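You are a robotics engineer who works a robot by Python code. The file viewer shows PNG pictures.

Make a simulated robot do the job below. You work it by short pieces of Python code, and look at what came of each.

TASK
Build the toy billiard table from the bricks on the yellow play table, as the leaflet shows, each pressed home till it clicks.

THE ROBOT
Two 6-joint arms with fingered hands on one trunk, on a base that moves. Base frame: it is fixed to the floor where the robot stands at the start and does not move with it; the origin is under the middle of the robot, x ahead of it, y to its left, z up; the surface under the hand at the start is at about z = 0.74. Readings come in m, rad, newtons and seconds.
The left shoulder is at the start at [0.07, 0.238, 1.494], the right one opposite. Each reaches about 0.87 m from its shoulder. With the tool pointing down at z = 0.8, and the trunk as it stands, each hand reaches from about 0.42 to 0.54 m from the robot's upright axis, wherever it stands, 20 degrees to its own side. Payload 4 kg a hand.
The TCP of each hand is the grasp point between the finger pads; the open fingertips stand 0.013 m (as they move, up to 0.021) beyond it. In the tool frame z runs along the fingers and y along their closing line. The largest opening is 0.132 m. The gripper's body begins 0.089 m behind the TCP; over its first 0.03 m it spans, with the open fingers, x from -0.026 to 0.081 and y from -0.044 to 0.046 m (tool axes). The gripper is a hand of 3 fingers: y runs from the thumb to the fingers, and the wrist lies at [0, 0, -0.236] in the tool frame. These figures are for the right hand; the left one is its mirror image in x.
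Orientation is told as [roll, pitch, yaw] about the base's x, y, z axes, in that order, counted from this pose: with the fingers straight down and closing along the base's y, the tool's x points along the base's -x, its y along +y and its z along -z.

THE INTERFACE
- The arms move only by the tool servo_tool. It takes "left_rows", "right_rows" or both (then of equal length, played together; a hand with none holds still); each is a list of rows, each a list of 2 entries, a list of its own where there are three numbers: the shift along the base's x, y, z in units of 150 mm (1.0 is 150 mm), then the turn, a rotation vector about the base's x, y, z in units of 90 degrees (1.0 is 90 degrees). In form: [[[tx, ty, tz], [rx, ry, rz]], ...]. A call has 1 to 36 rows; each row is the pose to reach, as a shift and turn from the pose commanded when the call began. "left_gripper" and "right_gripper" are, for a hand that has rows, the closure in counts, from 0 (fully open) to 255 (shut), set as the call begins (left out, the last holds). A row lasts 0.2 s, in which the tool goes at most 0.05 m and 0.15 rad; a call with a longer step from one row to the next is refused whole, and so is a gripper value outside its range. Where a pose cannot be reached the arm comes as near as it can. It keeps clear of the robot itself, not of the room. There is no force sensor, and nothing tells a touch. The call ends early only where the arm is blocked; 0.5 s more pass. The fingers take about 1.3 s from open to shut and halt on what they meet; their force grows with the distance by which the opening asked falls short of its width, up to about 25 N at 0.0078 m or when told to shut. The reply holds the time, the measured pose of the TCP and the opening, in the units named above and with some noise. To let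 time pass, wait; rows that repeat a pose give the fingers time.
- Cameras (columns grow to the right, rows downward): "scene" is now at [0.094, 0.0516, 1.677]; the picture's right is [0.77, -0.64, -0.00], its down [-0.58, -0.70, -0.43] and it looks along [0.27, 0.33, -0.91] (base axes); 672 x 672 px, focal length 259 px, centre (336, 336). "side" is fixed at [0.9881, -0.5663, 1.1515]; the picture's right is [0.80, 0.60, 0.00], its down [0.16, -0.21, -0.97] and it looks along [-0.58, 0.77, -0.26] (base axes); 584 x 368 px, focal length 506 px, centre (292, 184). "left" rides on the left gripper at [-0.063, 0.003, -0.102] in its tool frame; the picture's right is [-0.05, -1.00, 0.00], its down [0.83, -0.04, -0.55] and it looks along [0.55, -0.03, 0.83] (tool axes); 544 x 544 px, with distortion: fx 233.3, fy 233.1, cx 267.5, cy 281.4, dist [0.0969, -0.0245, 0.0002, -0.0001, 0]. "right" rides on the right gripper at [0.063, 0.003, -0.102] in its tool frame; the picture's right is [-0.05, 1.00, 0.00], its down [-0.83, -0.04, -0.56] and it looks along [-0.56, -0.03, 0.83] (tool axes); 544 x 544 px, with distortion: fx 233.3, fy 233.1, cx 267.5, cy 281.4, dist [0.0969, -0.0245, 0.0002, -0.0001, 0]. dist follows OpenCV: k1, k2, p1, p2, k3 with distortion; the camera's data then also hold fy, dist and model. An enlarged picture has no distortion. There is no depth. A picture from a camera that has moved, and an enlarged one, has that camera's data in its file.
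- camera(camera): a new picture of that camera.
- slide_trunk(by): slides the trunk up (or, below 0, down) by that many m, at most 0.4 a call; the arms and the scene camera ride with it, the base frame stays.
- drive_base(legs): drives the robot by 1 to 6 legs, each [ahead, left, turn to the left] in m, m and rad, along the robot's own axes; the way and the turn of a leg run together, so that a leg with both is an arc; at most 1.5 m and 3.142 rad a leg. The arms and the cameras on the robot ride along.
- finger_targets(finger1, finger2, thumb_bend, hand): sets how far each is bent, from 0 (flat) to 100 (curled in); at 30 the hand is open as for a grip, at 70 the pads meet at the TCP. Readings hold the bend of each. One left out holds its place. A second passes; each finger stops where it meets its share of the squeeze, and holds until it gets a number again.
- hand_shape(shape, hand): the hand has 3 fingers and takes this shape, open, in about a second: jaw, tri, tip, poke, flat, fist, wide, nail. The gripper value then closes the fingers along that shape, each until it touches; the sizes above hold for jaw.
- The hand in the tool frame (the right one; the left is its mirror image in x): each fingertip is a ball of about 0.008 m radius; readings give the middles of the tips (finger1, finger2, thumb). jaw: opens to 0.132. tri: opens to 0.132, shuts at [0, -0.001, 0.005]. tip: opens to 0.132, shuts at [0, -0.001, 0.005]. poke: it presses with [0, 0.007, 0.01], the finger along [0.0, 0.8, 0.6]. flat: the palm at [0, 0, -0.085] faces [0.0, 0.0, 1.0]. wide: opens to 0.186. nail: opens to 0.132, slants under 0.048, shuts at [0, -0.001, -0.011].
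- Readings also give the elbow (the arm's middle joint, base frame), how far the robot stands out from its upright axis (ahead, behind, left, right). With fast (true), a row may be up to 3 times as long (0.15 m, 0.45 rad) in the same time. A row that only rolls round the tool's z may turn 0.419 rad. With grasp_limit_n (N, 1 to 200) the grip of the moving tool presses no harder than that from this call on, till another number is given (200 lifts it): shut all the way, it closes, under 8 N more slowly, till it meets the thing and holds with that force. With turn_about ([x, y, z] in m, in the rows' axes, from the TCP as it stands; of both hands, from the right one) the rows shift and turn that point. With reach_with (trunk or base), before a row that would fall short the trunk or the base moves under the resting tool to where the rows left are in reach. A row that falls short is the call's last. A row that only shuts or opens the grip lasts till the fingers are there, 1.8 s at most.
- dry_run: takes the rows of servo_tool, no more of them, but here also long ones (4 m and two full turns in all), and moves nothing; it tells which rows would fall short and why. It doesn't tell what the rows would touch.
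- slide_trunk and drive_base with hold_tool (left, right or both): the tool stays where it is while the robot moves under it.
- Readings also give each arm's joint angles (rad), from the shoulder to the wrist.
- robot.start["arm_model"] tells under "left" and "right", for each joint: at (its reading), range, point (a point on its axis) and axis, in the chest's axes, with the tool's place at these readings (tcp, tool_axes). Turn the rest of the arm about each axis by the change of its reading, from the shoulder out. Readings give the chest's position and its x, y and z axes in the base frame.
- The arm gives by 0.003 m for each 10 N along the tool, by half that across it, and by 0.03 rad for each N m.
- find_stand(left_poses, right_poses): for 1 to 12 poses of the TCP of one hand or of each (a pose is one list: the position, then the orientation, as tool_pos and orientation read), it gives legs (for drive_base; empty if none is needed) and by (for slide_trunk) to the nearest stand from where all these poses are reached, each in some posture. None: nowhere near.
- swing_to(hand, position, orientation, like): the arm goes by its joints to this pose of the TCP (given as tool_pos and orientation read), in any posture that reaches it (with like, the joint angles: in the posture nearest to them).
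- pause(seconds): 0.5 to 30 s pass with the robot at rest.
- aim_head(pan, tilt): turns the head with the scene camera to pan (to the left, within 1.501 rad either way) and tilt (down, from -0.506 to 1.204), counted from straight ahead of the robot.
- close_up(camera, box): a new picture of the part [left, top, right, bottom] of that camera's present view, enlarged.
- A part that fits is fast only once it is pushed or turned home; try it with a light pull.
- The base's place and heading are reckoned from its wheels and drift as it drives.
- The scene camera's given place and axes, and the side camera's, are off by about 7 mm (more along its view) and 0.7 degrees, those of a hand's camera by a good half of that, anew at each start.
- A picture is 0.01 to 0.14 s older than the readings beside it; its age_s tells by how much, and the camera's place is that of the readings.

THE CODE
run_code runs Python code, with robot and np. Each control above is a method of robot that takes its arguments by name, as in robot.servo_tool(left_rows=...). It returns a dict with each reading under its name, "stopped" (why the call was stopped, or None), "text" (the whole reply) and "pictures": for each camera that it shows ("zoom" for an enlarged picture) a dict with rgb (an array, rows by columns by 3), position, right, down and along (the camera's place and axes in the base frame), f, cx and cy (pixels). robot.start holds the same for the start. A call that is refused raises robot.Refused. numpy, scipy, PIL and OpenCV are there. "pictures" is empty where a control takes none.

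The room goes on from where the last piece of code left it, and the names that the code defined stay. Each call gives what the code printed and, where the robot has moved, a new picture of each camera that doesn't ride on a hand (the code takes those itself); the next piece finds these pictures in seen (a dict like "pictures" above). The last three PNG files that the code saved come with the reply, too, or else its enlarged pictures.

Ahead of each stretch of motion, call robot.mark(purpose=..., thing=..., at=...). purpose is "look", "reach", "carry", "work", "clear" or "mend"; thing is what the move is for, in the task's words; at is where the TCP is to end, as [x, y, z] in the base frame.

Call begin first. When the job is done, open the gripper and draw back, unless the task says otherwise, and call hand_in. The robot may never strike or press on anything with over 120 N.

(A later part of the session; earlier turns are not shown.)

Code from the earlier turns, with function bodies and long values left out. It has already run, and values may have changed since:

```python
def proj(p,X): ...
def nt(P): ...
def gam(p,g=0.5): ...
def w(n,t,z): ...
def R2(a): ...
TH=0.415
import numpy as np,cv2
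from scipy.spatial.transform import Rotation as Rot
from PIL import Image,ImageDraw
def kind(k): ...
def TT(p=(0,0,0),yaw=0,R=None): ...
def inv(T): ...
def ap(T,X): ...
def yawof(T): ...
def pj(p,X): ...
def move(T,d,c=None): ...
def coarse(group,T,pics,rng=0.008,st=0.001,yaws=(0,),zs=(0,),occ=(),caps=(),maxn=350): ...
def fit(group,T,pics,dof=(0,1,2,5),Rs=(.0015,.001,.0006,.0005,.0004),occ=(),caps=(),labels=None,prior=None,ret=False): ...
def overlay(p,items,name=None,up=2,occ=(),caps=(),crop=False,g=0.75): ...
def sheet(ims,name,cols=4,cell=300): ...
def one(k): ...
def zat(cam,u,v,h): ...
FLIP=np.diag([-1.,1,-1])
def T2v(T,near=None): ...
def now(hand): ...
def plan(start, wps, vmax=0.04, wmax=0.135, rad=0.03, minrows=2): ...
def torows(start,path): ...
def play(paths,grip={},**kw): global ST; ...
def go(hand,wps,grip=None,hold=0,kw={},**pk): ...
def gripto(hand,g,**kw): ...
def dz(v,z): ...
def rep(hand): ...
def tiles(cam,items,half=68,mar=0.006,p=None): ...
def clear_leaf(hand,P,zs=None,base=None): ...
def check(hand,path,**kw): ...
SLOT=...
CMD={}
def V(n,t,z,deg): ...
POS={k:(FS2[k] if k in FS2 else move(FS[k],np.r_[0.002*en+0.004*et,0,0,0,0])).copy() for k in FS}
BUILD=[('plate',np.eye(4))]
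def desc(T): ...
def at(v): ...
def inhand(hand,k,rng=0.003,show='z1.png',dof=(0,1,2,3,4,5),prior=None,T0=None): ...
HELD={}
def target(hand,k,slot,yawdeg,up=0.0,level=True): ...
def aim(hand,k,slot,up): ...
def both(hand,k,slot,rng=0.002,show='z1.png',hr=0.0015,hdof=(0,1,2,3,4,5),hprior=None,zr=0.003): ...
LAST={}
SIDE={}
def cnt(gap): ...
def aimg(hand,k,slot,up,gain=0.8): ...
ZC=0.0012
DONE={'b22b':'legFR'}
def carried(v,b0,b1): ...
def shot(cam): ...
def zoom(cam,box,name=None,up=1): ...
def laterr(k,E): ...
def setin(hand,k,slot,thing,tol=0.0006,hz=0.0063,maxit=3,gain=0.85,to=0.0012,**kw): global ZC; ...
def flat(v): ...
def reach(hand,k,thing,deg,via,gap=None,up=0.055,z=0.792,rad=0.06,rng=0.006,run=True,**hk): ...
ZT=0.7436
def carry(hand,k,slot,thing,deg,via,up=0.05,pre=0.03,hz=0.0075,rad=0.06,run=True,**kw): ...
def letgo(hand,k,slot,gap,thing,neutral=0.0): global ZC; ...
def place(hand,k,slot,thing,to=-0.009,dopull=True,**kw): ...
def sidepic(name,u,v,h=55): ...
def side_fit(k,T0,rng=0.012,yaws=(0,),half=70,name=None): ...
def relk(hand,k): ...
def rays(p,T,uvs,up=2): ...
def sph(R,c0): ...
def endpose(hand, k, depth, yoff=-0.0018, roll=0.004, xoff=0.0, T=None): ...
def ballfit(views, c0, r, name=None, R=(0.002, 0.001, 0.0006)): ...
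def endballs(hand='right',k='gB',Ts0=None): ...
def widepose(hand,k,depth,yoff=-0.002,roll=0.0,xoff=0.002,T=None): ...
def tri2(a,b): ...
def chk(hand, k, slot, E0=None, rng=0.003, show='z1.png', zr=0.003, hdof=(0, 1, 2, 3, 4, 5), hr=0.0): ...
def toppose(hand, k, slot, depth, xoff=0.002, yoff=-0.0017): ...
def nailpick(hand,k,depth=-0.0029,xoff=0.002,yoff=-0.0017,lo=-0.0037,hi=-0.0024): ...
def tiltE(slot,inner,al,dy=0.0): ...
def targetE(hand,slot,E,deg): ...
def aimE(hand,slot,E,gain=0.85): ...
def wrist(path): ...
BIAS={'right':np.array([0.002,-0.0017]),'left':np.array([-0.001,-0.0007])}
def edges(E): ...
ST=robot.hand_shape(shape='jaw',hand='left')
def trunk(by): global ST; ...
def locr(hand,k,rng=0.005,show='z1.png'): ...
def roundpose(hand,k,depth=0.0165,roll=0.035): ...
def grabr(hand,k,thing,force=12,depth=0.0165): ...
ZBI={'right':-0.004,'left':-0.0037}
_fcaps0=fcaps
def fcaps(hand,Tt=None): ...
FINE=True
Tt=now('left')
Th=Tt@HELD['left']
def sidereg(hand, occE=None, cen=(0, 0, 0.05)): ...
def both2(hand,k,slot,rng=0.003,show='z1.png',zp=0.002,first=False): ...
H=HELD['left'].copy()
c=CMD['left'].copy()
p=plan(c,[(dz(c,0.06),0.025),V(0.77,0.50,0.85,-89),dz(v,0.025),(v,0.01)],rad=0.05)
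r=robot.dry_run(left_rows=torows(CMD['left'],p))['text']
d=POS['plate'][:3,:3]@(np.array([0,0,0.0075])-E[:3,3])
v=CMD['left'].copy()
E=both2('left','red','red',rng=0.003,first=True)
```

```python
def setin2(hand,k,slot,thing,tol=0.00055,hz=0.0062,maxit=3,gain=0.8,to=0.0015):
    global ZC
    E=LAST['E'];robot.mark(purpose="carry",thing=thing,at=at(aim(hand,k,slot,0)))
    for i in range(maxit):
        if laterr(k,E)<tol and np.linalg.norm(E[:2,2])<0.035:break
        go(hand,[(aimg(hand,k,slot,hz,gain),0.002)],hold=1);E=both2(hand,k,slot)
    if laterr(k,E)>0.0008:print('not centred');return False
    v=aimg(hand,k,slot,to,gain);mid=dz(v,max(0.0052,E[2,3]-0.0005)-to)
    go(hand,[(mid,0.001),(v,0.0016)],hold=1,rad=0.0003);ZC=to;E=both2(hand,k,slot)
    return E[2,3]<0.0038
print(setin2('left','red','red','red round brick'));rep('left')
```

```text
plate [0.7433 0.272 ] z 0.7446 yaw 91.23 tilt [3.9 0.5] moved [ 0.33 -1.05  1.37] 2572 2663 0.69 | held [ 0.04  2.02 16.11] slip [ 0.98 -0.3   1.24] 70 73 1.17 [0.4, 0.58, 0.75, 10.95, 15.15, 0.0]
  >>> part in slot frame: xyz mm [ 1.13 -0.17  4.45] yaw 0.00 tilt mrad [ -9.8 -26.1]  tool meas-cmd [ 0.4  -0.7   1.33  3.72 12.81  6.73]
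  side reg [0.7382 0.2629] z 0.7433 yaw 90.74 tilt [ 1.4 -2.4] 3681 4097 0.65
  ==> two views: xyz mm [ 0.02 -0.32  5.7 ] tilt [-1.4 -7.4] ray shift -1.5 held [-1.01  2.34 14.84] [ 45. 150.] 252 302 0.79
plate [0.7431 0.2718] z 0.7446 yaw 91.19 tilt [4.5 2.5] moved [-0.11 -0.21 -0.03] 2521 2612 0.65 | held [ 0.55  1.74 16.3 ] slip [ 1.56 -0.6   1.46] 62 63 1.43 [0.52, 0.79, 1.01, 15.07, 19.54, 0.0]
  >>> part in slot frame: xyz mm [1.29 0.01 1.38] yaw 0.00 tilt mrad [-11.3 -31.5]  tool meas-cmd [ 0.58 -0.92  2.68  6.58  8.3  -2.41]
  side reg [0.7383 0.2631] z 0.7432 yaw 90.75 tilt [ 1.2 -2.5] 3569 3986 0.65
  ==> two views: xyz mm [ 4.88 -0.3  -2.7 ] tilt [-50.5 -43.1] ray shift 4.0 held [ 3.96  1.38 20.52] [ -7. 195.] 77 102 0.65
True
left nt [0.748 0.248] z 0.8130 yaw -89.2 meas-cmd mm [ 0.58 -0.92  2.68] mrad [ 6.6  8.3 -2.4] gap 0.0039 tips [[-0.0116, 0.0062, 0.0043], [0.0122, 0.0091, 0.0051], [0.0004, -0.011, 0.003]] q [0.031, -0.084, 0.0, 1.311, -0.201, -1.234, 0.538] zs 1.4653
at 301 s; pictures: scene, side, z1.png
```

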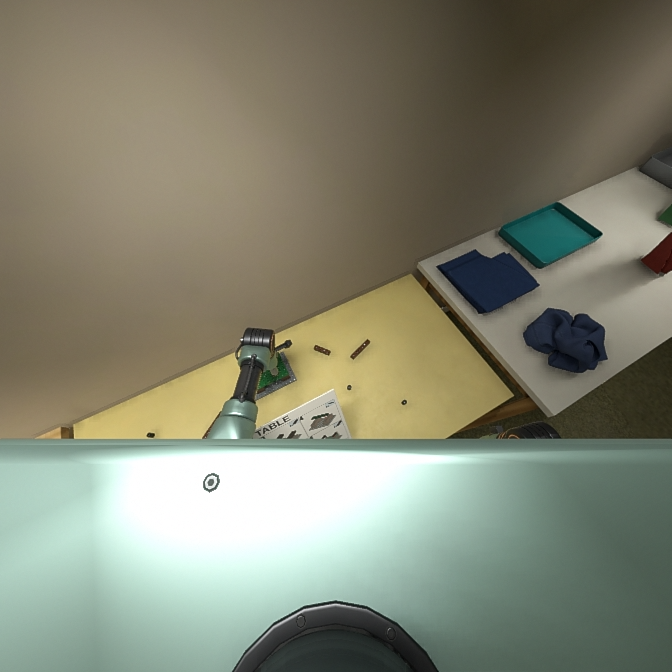

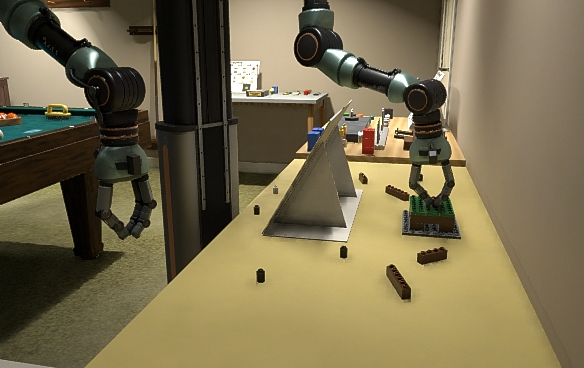

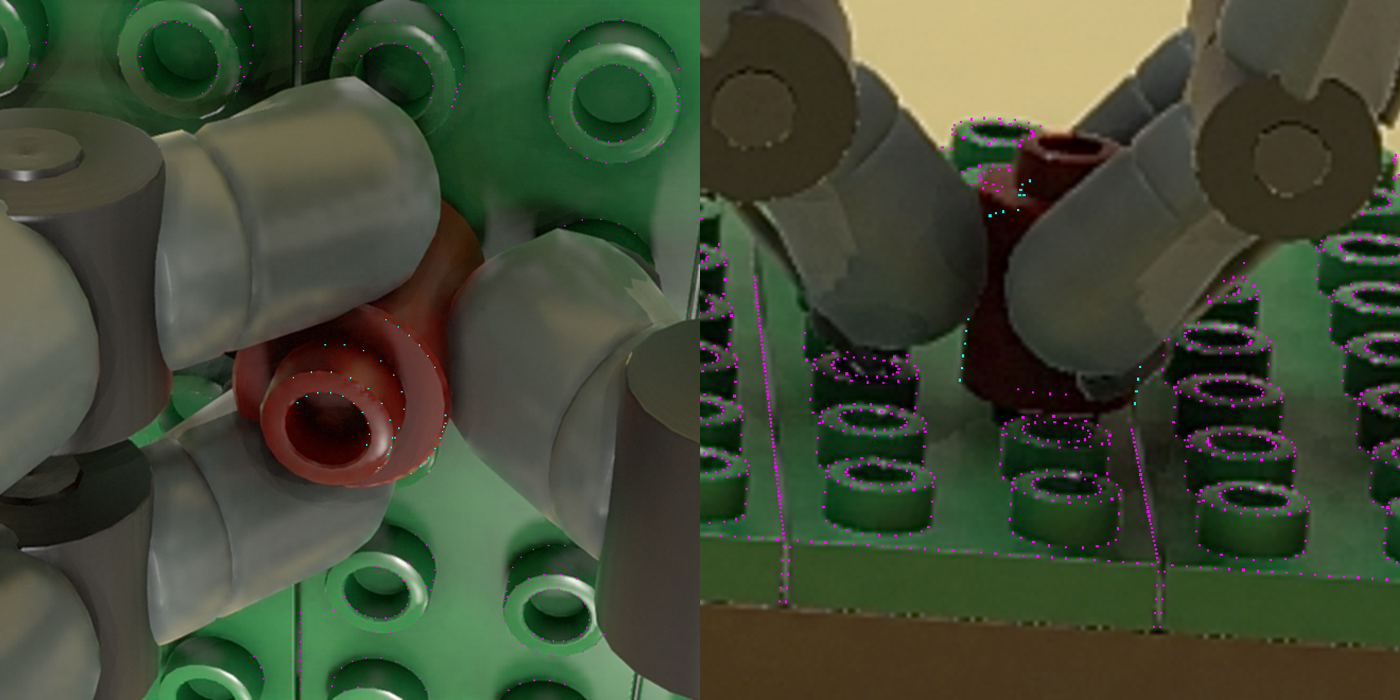

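```python
def fitbuild(hand,occ,rng=0.003,zr=0.003):
    Tt=now(hand);caps=fcaps(hand,Tt);p0=shot(hand);Tb=TT(POS['plate'][:3,3],yawof(POS['plate']));pb=tiles(hand,[(BUILD,Tb)],half=85,mar=rng,p=p0)
    Tb,s=coarse(BUILD,Tb,pb,rng=rng,st=max(.0007,rng/6),zs=np.arange(-zr,zr+1e-6,.00075),caps=caps,occ=occ,maxn=200)
    Tb,ib=fit(BUILD,Tb,pb,dof=range(6),caps=caps,occ=occ,Rs=(.0012,.0008,.0006,.0005,.0004));mv=(Tb[:3,3]-POS['plate'][:3,3])*1e3;POS['plate']=Tb
    print('plate',desc(Tb),'moved',mv.round(2),ib['n'],ib['N'],ib['sg']);LAST.update(pb=pb,Tb=Tb,Tt=Tt,caps=caps,p0=p0);return Tb
def both2(hand,k,slot,rng=0.003,show='z1.png',first=False,sr=0.0012,useside=True):
    Tt=now(hand);H0=HELD[hand].copy();Th=Tt@H0;g=one(k);rd=kind(k)=='r';Tb=fitbuild(hand,[(kind(k),Th)],rng);caps=LAST['caps']
    ph=tiles(hand,[(g,Th)],half=60,mar=.003,p=LAST['p0']);q=sidereg(hand,(kind(k),inv(Tb)@Th));occ=[(a,Tb@b) for a,b in BUILD]
    sr=0.0025 if first else sr;best=None
    for tl in ([(0,0)] if not first else [(a,b) for a in(-.06,0,.06) for b in(-.04,0,.04)]):
        T1=move(Th,np.r_[0,0,0,Tt[:3,:3]@[tl[0],tl[1],0]],c=ap(Th,[0,0,.014]))
        T1,sc=coarse(g,T1,ph+[q],rng=sr,st=.0004,zs=np.arange(-sr,sr+1e-6,.0004),caps=caps)
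        if best is None or sc>best[0]:best=(sc,T1)
    Th,i=fit(g,best[1],ph+[q]*3,dof=(0,1,2,3,4) if rd else range(6),caps=caps,occ=[(a,b@TT([0,0,-.0012])) for a,b in occ],Rs=(.0005,.0004,.0004))
    E=inv(Tb@SLOT[slot])@Th;HELD[hand]=inv(Tt)@Th;LAST.update(Th=Th,E=E,q=q,ph=ph)
    print('  ==> two views: xyz mm',(E[:3,3]*1e3).round(2),'tilt',(E[:2,2]*1e3).round(1),'held',(HELD[hand][:3,3]*1e3).round(2),(HELD[hand][:2,2]*1e3).round(0),'score %.2f'%best[0],i['n'],i['N'],i['sg'],'meas-cmd',((T2v(Tt,CMD[hand][5])-CMD[hand])*1e3).round(1)[:3])
    if show:
        u,v=pj(q,ap(Th,[0,0,.008]))[0];b=overlay(q,[(g,Th),(BUILD,Tb)],caps=caps,up=4,g=.6).crop((int(4*u-330),int(4*v-330),int(4*u+330),int(4*v+330)))
        sheet([overlay(ph[0],[(g,Th),(BUILD,Tb)],caps=caps,up=2,g=.6),b],show,2,700)
    return E
H=np.eye(4);H[:3,3]=[-0.001,0.00234,0.0148];H[:3,:3]=Rot.from_rotvec([0.15,-0.045,0]).as_matrix()@FLIP;HELD['left']=H
E=both2('left','red','red',first=True)
```

```text
plate [0.7431 0.2718] z 0.7446 yaw 91.18 tilt [4.4 2.5] moved [0.01 0.   0.  ] 2523 2613 0.67
  side reg [0.7383 0.2629] z 0.7433 yaw 90.74 tilt [ 1.4 -2.3] 3572 3991 0.65
  ==> two views: xyz mm [-0.18 -0.17  3.18] tilt [-5.3 -6. ] held [-0.84  2.21 14.49] [ 38. 158.] score 1.92 239 287 0.54 meas-cmd [ 0.6 -0.9  2.7]
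at 301 s; pictures: z1.png
```

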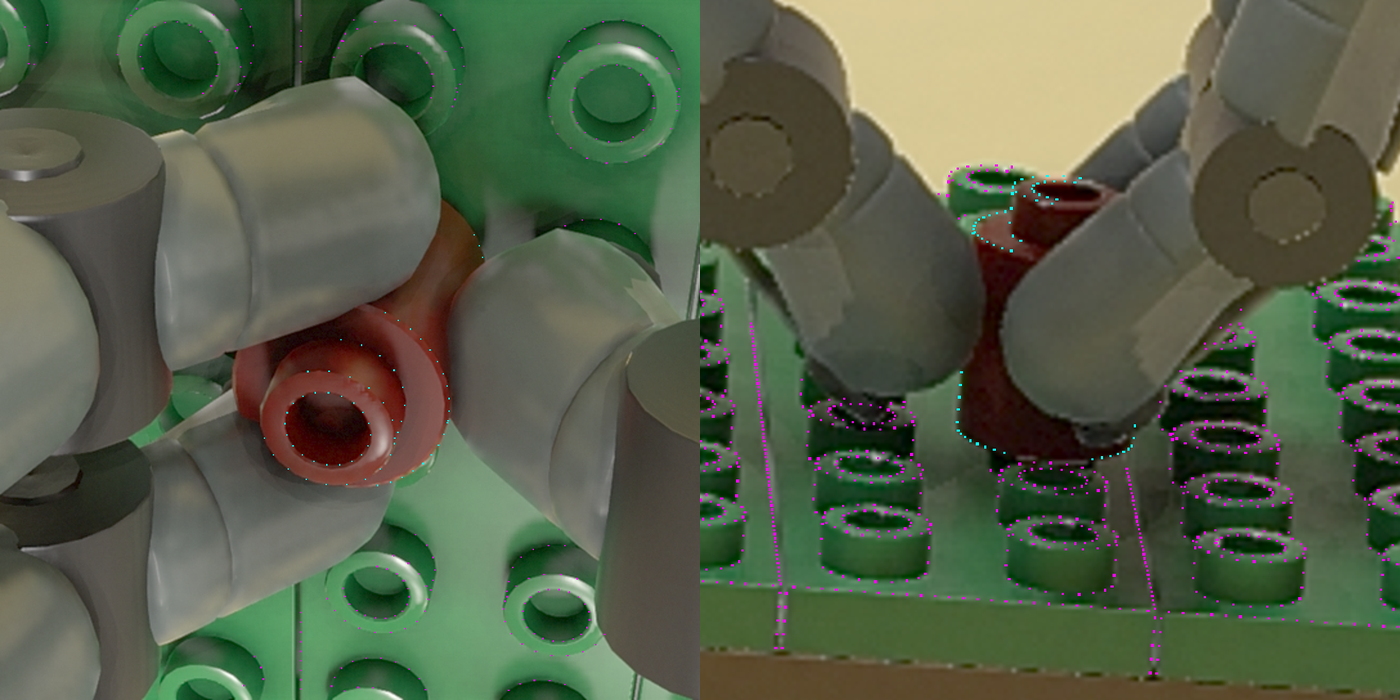

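```python
def press2(hand,k,slot,to,thing,speed=0.003,kw={},**a):
    global ZC
    v=dz(CMD[hand],to-ZC);robot.mark(purpose="work",thing=thing,at=at(v));go(hand,[(v,speed)],hold=1,kw=kw);ZC=to
    return both2(hand,k,slot,**a)
E=press2('left','red','red',-0.0055,'red round brick',first=True);rep('left')
```

```text
plate [0.7437 0.2742] z 0.7449 yaw 91.22 tilt [2.9 2. ] moved [-0.43  2.4   0.37] 2470 2557 0.66
  side reg [0.7383 0.263 ] z 0.7432 yaw 90.74 tilt [ 1.3 -2.4] 3518 3927 0.65
  ==> two views: xyz mm [-0.19 -0.06  1.7 ] tilt [ -2.4 -25.3] held [-0.8   2.89 14.42] [ 40. 178.] score 1.83 215 249 0.75 meas-cmd [-0.6  1.1  8.4]
left nt [0.747 0.25 ] z 0.8117 yaw -89.1 meas-cmd mm [-0.64  1.06  8.38] mrad [ 9.8  7.8 -1.8] gap 0.0048 tips [[-0.0114, 0.0068, 0.004], [0.0122, 0.0085, 0.0065], [0.0001, -0.0099, 0.0032]] q [0.035, -0.084, 0.0, 1.297, -0.199, -1.225, 0.539] zs 1.4642
at 302 s; pictures: scene, side, z1.png
```

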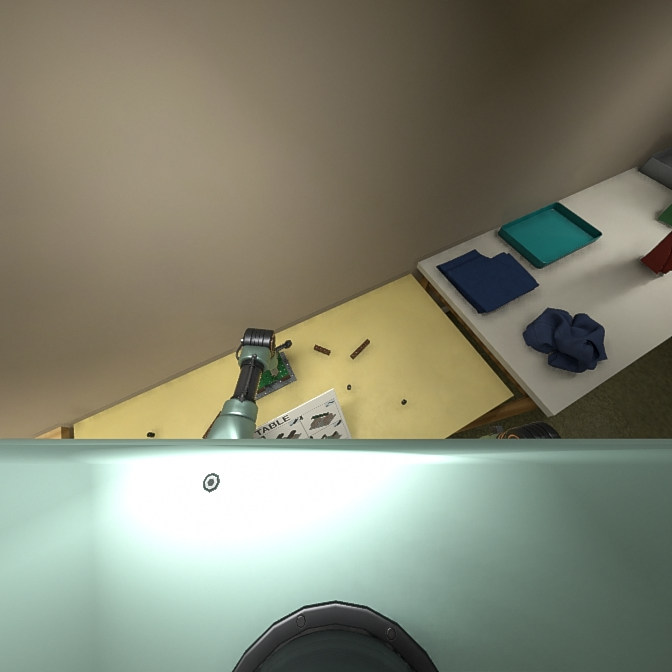

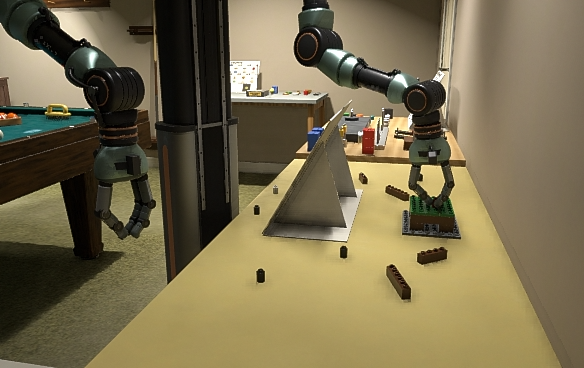

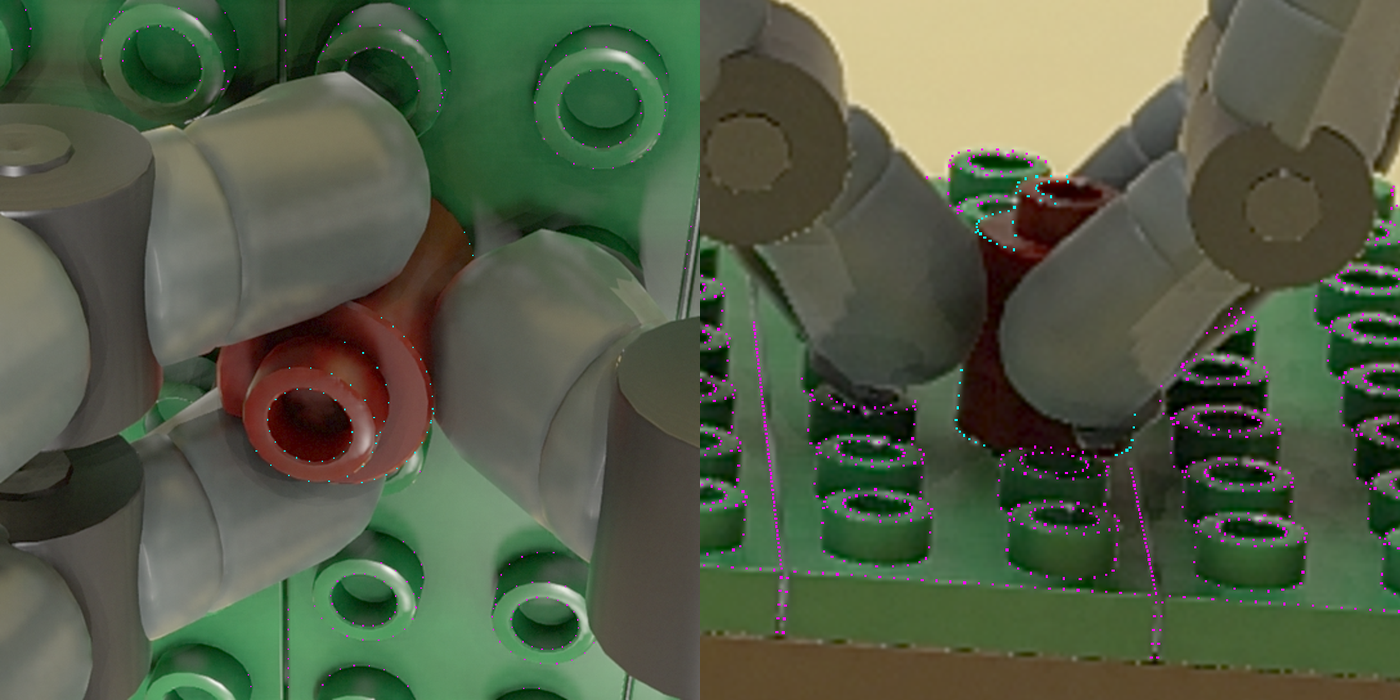

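```python
Tt=LAST['Tt'];Th=LAST['Th'];ph=LAST['ph'][0];q=LAST['q'];IM=[]
for j,r,ah,as_ in ((2,.0092,(130,250),(-10,100)),(0,.0079,(-90,30),(70,220))):
    t=np.array(ST['left_fingertips'][j])+np.r_[BIAS['left'],ZBI['left']];c0=ap(inv(Th),ap(Tt,t))
    c,ims=ballfit([(ph,Th,ah),(q,Th,as_)],c0,r,R=(.002,.001,.0007));IM+=ims
    print('ball',j,'guess',(c0*1e3).round(1),'in part frame',(c*1e3).round(2))
sheet(IM,'z1.png',4,380)
p=shot('left');u,v_=proj(p,ap(Tt,[0,0,-.01]))[0];gam(zat('left',u,v_,110),.6).resize((1000,1000),Image.BICUBIC).save('z2.png')
```

```text
ball 2 guess [  0.7 -15.9  12.3] in part frame [  1.1  -15.24  12.95]
ball 0 guess [12.2  0.7 14. ] in part frame [12.5   2.18 13.46]
at 302 s; pictures: z1.png, z2.png
```

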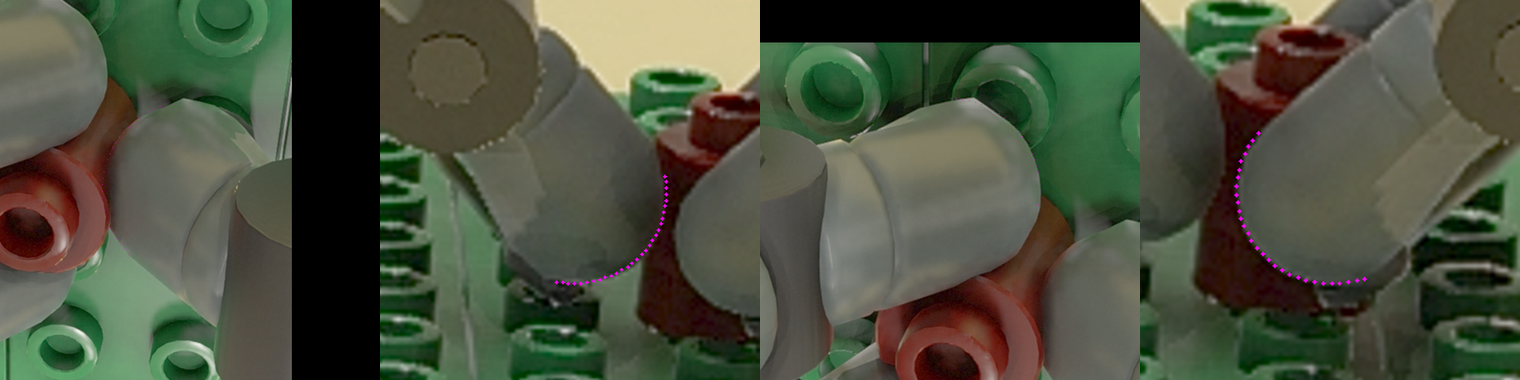

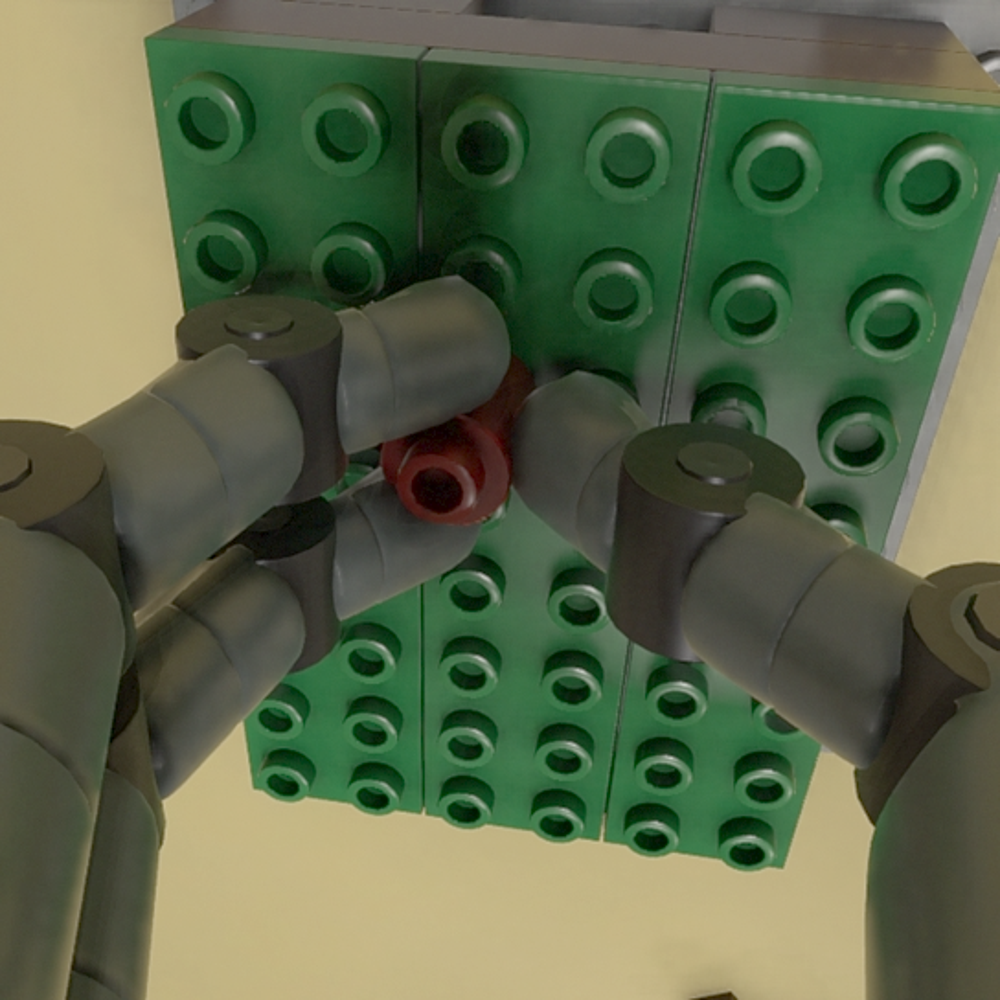

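```python
v=dz(CMD['left'],0.0016-ZC);robot.mark(purpose="work",thing="red round brick",at=at(v));go('left',[(v,0.004)]);ZC=0.0016
play({'left':np.tile(CMD['left'],(3,1))},{'left':cnt(0.013)});rep('left')
def chk2(hand,k,slot,E0=None,rng=0.005,show='z1.png'):
    E0=LAST['E'] if E0 is None else E0;Tt=now(hand);g=one(k);Tb=fitbuild(hand,[(kind(k),POS['plate']@SLOT[slot]@E0)],rng);HELD[hand]=inv(Tt)@Tb@SLOT[slot]@E0
    return both2(hand,k,slot,rng=0.001,show=show,first=True)
E=chk2('left','red','red',rng=0.007)
```

```text
left nt [0.748 0.25 ] z 0.8113 yaw -89.2 meas-cmd mm [-0.22  0.83  0.86] mrad [ 6.7 11.  -2.4] gap 0.0139 tips [[-0.0117, 0.0129, 0.0054], [0.0118, 0.0148, 0.0065], [0.0, -0.0138, 0.0026]] q [0.031, -0.084, 0.0, 1.311, -0.201, -1.236, 0.538] zs 1.4653
plate [0.7435 0.2743] z 0.7432 yaw 91.38 tilt [2.7 0.4] moved [-0.17 -0.01 -1.76] 2635 2720 0.61
plate [0.7435 0.2743] z 0.7432 yaw 91.38 tilt [2.7 0.1] moved [-0.01  0.01  0.01] 2741 2846 0.65
  side reg [0.7386 0.2634] z 0.7433 yaw 90.94 tilt [ 1.2 -2.6] 3426 3828 0.66
  ==> two views: xyz mm [ 0.05 -0.    1.65] tilt [ -6.4 -36.2] held [-0.3   2.27 15.77] [ 37. 186.] score 2.02 371 428 0.72 meas-cmd [-0.2  0.8  0.9]
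at 305 s; pictures: scene, side, z1.png
```

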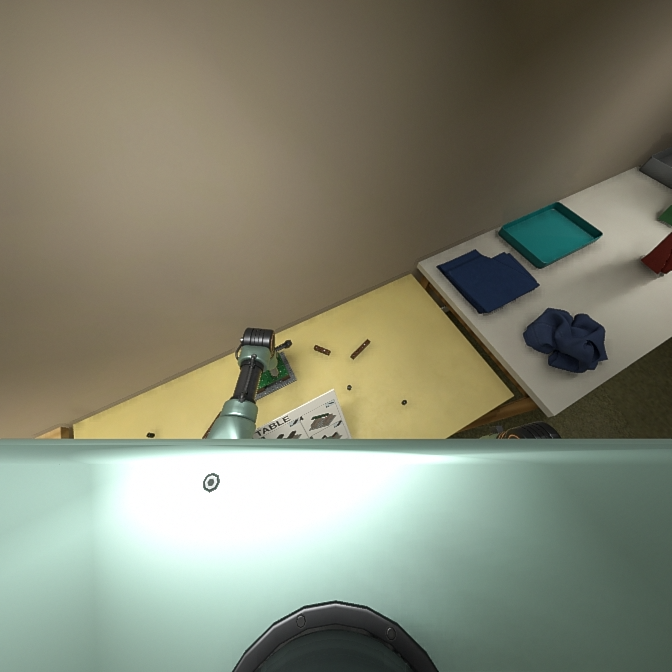

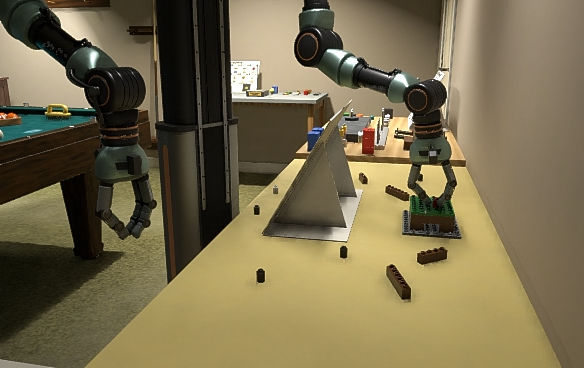

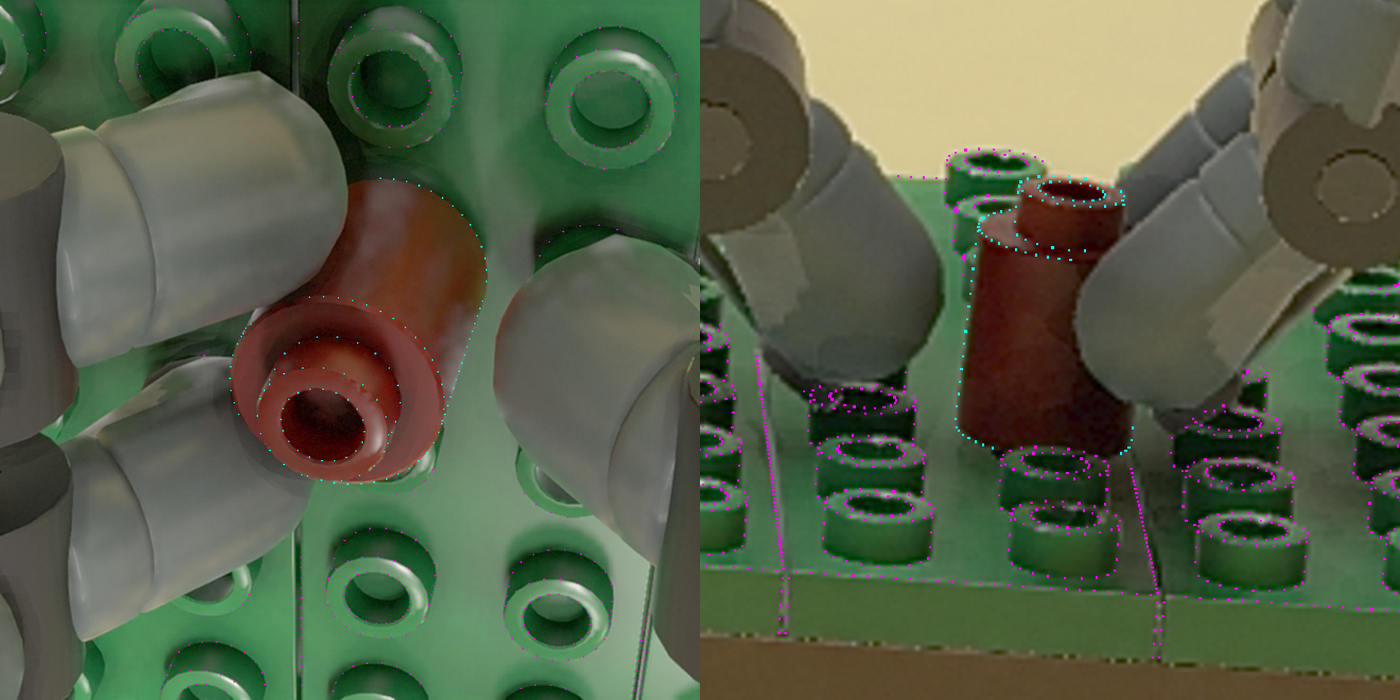

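```python
v=widepose('left','red',0.0192,xoff=-0.001,yoff=0.0022,roll=0.09,T=TT(LAST['Th'][:3,3],CMD['left'][5]));print((v-CMD['left'])*1e3)
robot.mark(purpose="mend",thing="red round brick",at=at(v))
go('left',[(v,0.003)]);gripto('left',255,grasp_limit_n=8);ZC=0.0016
v=dz(CMD['left'],-0.0045-ZC);robot.mark(purpose="work",thing="red round brick",at=at(v));go('left',[(v,0.003)],hold=1);ZC=-0.0045;rep('left')
E=chk2('left','red','red',E0=TT([0,0,.0005]))
```

```text
[ 3.52286912e-02  1.49912945e+00  3.66336822e+00 -5.83024741e+01
 -4.30910062e+01  2.35280729e+00]
left nt [0.747 0.251] z 0.8102 yaw -88.9 meas-cmd mm [-1.59 -0.43  2.2 ] mrad [ 8.2 11.6 -0.5] gap 0.0096 tips [[-0.0113, 0.0114, 0.0042], [0.0121, 0.0101, 0.0045], [-0.0002, -0.0123, 0.0031]] q [0.052, -0.045, 0.0, 1.292, -0.094, -1.265, 0.517] zs 1.4642
plate [0.7407 0.2736] z 0.7429 yaw 90.81 tilt [3.8 1.1] moved [-2.3  -1.74 -0.32] 2458 2557 0.76
plate [0.7407 0.2736] z 0.7429 yaw 90.80 tilt [3.7 1.2] moved [ 0.   -0.01  0.  ] 2505 2631 0.74
  side reg [0.7365 0.2639] z 0.7433 yaw 90.39 tilt [ 1.  -2.8] 3489 3887 0.63
  ==> two views: xyz mm [ 0.03 -0.12  0.22] tilt [-16.3  -9.7] held [-1.11  1.34 16.09] [-15. 105.] score 1.98 295 340 0.76 meas-cmd [-1.6 -0.4  2.2]
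at 308 s; pictures: scene, side, z1.png
```

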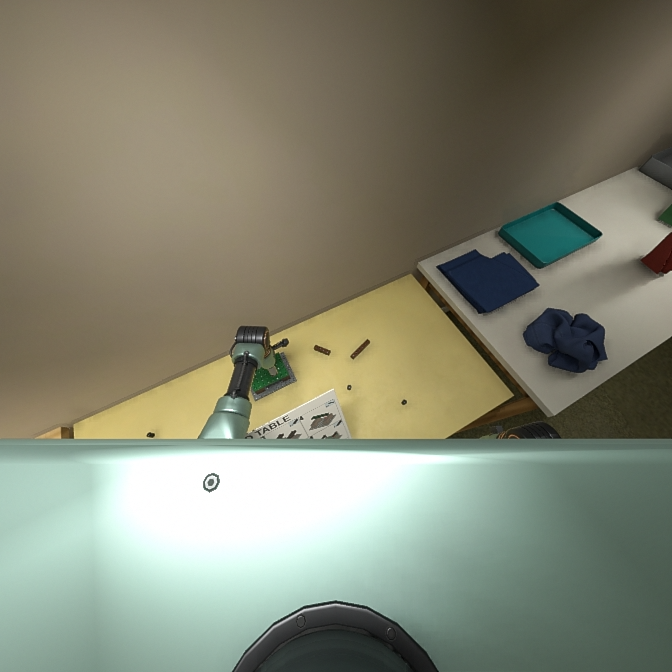

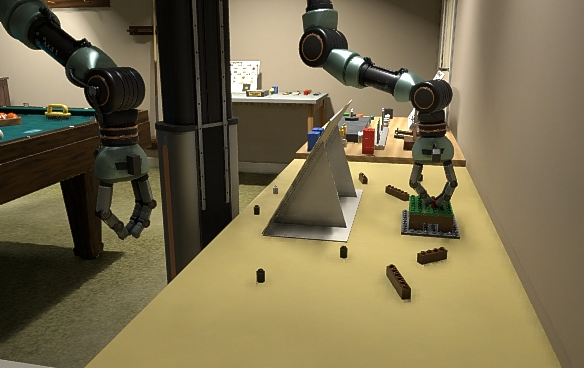

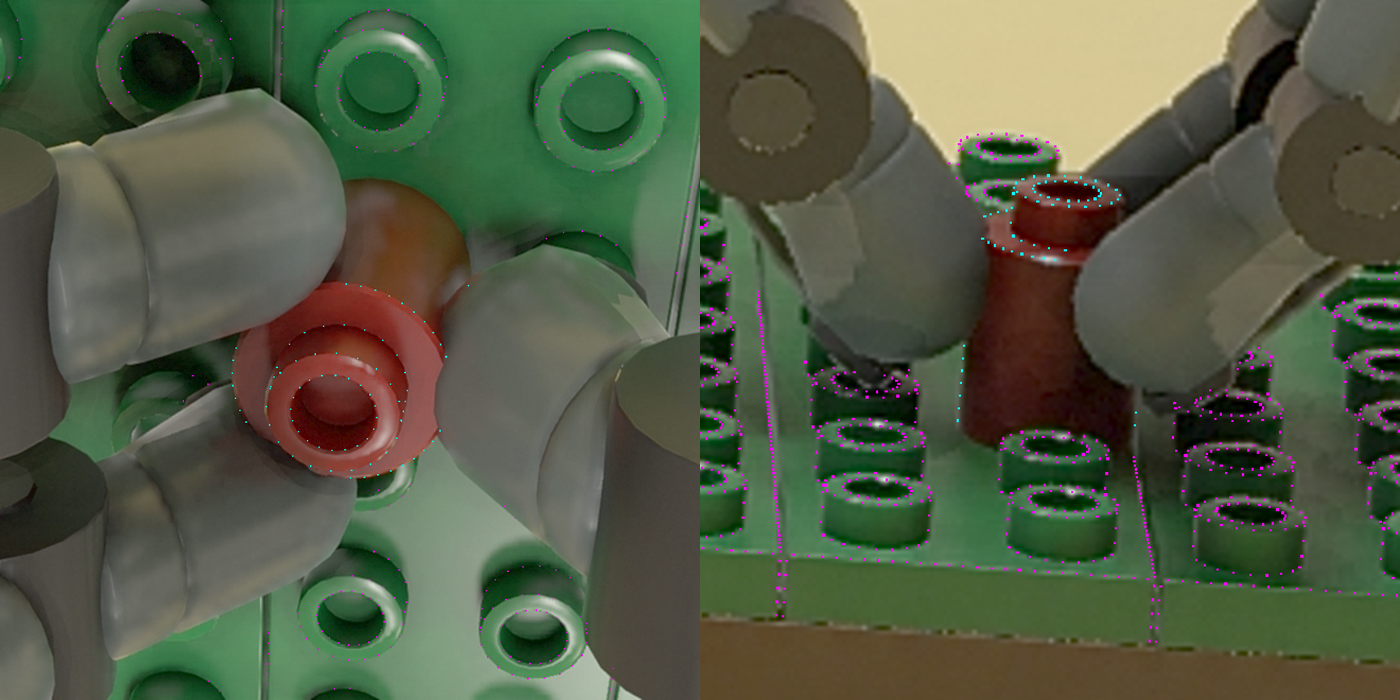

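```python
def seat2(k,slot):
    Tl=LAST['Tb']@SLOT[slot];E=LAST['E'];a=0 if kind(k)=='r' else np.round(yawof(E)/(np.pi/2))*np.pi/2;T0=Tl@TT([0,0,max(0,E[2,3])],a);out=[]
    occ=[(a_,LAST['Tb']@b@TT([0,0,-.0012])) for a_,b in BUILD]
    for pics in (LAST['ph'],[LAST['q']]):
        T_,i=fit(one(k),T0,pics,dof=(2,),caps=LAST['caps'],occ=occ,labels=(0,3,4,5),Rs=(.0008,.0005,.0004,.0004));out.append((inv(Tl)@T_)[2,3]);print('  seat z %.2f mm'%(out[-1]*1e3),i['n'],i['sg'],end=' |')
    print();return out
seat2('red','red')
```

```text
seat z -0.19 mm 57 3.03 |  seat z 0.22 mm 55 0.75 |
at 308 s; pictures: none, as the robot has not moved
```

```python
E=press2('left','red','red',-0.008,'red round brick');seat2('red','red');rep('left')
E=press2('left','red','red',-0.0003,'red round brick',speed=0.004,first=True);seat2('red','red');rep('left')
```

```text
plate [0.7409 0.2753] z 0.7432 yaw 90.77 tilt [ 2.7 -0.5] moved [-0.56  1.6   0.31] 2439 2552 0.71
  side reg [0.7365 0.2637] z 0.7433 yaw 90.40 tilt [ 0.7 -2.6] 3472 3873 0.64
  ==> two views: xyz mm [ 0.02 -0.17  0.  ] tilt [-2.9  9.2] held [-1.29  2.13 15.28] [-2. 88.] score 1.97 314 330 0.86 meas-cmd [-2.9  0.9  4.9]
  seat z -0.07 mm 70 0.92 |  seat z -0.06 mm 54 0.79 |
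left nt [0.746 0.253] z 0.8094 yaw -89.0 meas-cmd mm [-2.89  0.9   4.88] mrad [11.3 12.4 -1.3] gap 0.0096 tips [[-0.0113, 0.0114, 0.0042], [0.0121, 0.0101, 0.0045], [-0.0008, -0.011, 0.002]] q [0.052, -0.045, 0.0, 1.286, -0.093, -1.258, 0.517] zs 1.464
plate [0.7425 0.2727] z 0.7448 yaw 91.04 tilt [ 2.6 10.4] moved [ 2.55 -1.74  1.58] 2499 2593 0.75
  side reg [0.7375 0.2633] z 0.7440 yaw 90.54 tilt [1.3 6.4] 3533 3960 0.64
  ==> two views: xyz mm [ 0.04 -0.09 -0.01] tilt [-1.3  6. ] held [-1.59  1.8  16.93] [ 9. 88.] score 2.11 287 311 0.81 meas-cmd [-0.5  0.1  0.7]
  seat z 0.00 mm 69 0.97 |  seat z -0.06 mm 47 0.84 |
left nt [0.748 0.251] z 0.8129 yaw -88.8 meas-cmd mm [-0.48  0.11  0.69] mrad [ 8.  11.3  1. ] gap 0.0083 tips [[-0.0118, 0.0105, 0.0046], [0.0121, 0.0102, 0.0058], [-0.0003, -0.0117, 0.0034]] q [0.049, -0.045, 0.0, 1.304, -0.093, -1.272, 0.515] zs 1.4625
at 310 s; pictures: scene, side, z1.png
```

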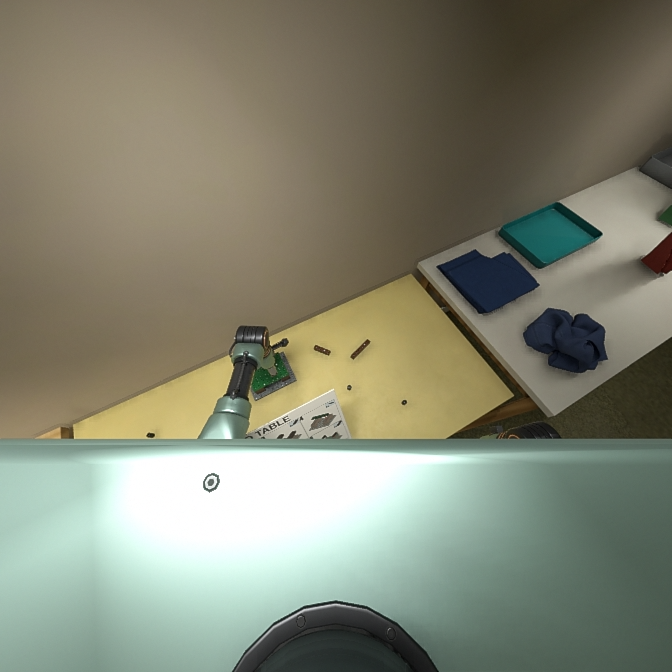

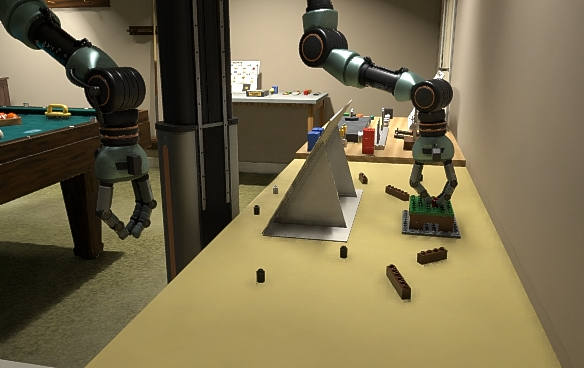

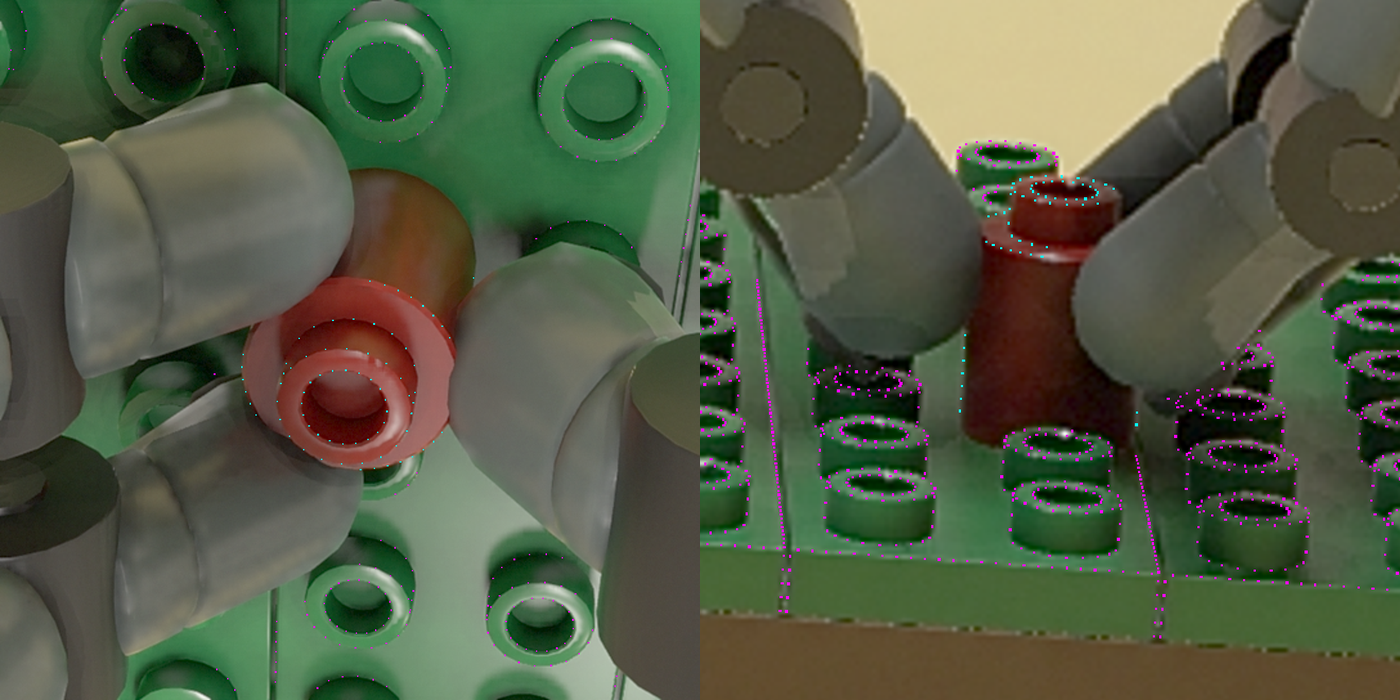

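```python
def letgo2(hand,k,slot,thing,neutral,gap=0.026,up=0.03):
    global ZC
    v=dz(CMD[hand],neutral-ZC);robot.mark(purpose="clear",thing=thing,at=at(dz(v,up)));go(hand,[(v,0.004)])
    p=plan(v,[(dz(v,0.003),0.003),(dz(v,up),0.014)],rad=0.001);play({hand:np.vstack([v[None],p])},{hand:cnt(gap)});ZC=0
    BUILD.append((kind(k),SLOT[slot]));DONE[k]=slot
letgo2('left','red','red','red round brick',-0.0018,up=0.035)
def bpose(n,t,hd): return np.array([*w(n,t,0)[:2],TH+np.radians(hd)])
def emu(hand,v,B,via=()):
    b=np.array(ST['robot x, y, heading']);f=lambda x:carried(x,B,b);P=plan(CMD[hand],[f(x) for x in via]+[f(v)],vmax=.06,wmax=.2)
    P=P[np.unique(np.linspace(0,len(P)-1,min(30,len(P))).round().astype(int))];t=robot.dry_run(**{hand+'_rows':torows(CMD[hand],P)})['text'];return t.split('\n')[0][:230]
for B in [(0.257,0.248,-27),(0.15,0.25,-27),(0.12,0.30,0),(0.08,0.33,0),(0.03,0.33,0),(0.1,0.36,-15)]:
    b=bpose(*B);print(B)
    for h,k,deg in(('left','white',-180),('right','k4',0)):
        v=V(*nt(POS[k][:3,3]),0.762,deg);q,e,a,hd=clear_leaf(h,v,base=b);rel=R2(-b[2])@(v[:2]-b[:2])
        print('   ',h,rel.round(3),'q',q.round(2),'err %.3f arm %.3f hand %.3f'%(e,a,hd),emu(h,v,b,[dz(v,.08)]))
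```

```text
(0.257, 0.248, -27)
    left [-0.036  0.203] q [-1.03 -0.1   1.63] err 0.000 arm 0.126 hand 0.004 left hand would fall short: row 9 (row 9: joint 1 at its end (1 is at the shoulder); short by 0.042 m and 0.14 rad; another posture of the arm reaches the last pose; with reach_with the robot looks for a place from which the rows 
    right [0.051 0.033] q [-0.62 -0.4   1.1 ] err 0.109 arm 0.123 hand 0.004 right hand would fall short: row 5, 6, 7, 8, 9, 10 (row 5: the arm would meet the robot's body; short by 0.054 m and 0.052 rad; no clear posture reaches the last pose from here; it does with the base 0.212 m ahead and 0.212 to the
(0.15, 0.25, -27)
    left [0.06 0.25] q [-0.85  0.04  1.69] err 0.000 arm 0.126 hand 0.004 every row is in reach
    right [0.147 0.079] q [ 0.03 -0.4   0.25] err 0.136 arm 0.083 hand 0.004 right hand would fall short: row 5, 6, 7, 8, 9, 10, 11 (row 5: the arm would meet the robot's body; short by 0.052 m and 0.052 rad; no clear posture reaches the last pose from here; it does with the base 0.0 m ahead and 0.3 to the
(0.12, 0.3, 0)
    left [0.197 0.145] q [-0.53 -0.26  1.57] err 0.000 arm 0.126 hand 0.004 left hand would fall short: row 7, 8, 9, 10, 11, 12, 13 (row 7: the arm would meet the robot's body; short by 0.012 m and 0.105 rad; no clear posture reaches the last pose from here; it does with the base -0.071 m ahead and -0.071
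    right [ 0.197 -0.046] q [-0.44 -0.4   1.35] err 0.038 arm 0.109 hand 0.004 right hand would fall short: row 5, 6, 7, 8, 9 (row 5: the arm would meet the robot's body; short by 0.048 m and 0.0 rad; no clear posture reaches the last pose from here; it does with the base 0.141 m ahead and 0.141 to the left;
(0.08, 0.33, 0)
    left [0.237 0.115] q [-0.41 -0.33  1.48] err 0.000 arm 0.126 hand 0.004 left hand would fall short: row 6, 7, 8, 9, 10, 11, 12, 13 (row 6: the arm would meet the robot's body; short by 0.011 m and 0.105 rad; no clear posture reaches the last pose from here; it does with the base -0.071 m ahead and -0.
    right [ 0.237 -0.076] q [-0.39 -0.4   1.4 ] err 0.007 arm 0.123 hand 0.004 right hand would fall short: row 5, 6, 7, 8, 9 (row 5: the arm would meet the robot's body; short by 0.03 m and 0.0 rad; no clear posture reaches the last pose from here; it does with the base 0.141 m ahead and 0.141 to the left; 
(0.03, 0.33, 0)
    left [0.287 0.115] q [-0.27 -0.3   1.38] err 0.000 arm 0.126 hand 0.004 left hand would fall short: row 7, 8, 9, 10, 11, 12, 13 (row 7: the arm would meet the robot's body; short by 0.02 m and 0.227 rad; no clear posture reaches the last pose from here; it does with the base -0.071 m ahead and -0.071 
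    right [ 0.287 -0.076] q [-0.25 -0.39  1.31] err 0.000 arm 0.126 hand 0.004 right hand would fall short: row 5, 6, 7, 8, 9 (row 5: the arm would meet the robot's body; short by 0.026 m and 0.0 rad; no clear posture reaches the last pose from here; it does with the base 0.0 m ahead and 0.1 to the left; it 
(0.1, 0.36, -15)
    left [0.188 0.138] q [-0.55 -0.28  1.57] err 0.000 arm 0.126 hand 0.004 left hand would fall short: row 6, 7, 8, 9, 10, 11, 12 (row 6: the arm would meet the robot's body; short by 0.015 m and 0.105 rad; no clear posture reaches the last pose from here; it does with the base -0.071 m ahead and -0.071 
    right [ 0.237 -0.046] q [-0.34 -0.4   1.3 ] err 0.030 arm 0.117 hand 0.004 right hand would fall short: row 5, 6, 7, 8, 9 (row 5: the arm would meet the robot's body; short by 0.047 m and 0.035 rad; no clear posture reaches the last pose from here; it does with the base 0.141 m ahead and 0.141 to the lef
at 313 s; pictures: scene, side
```

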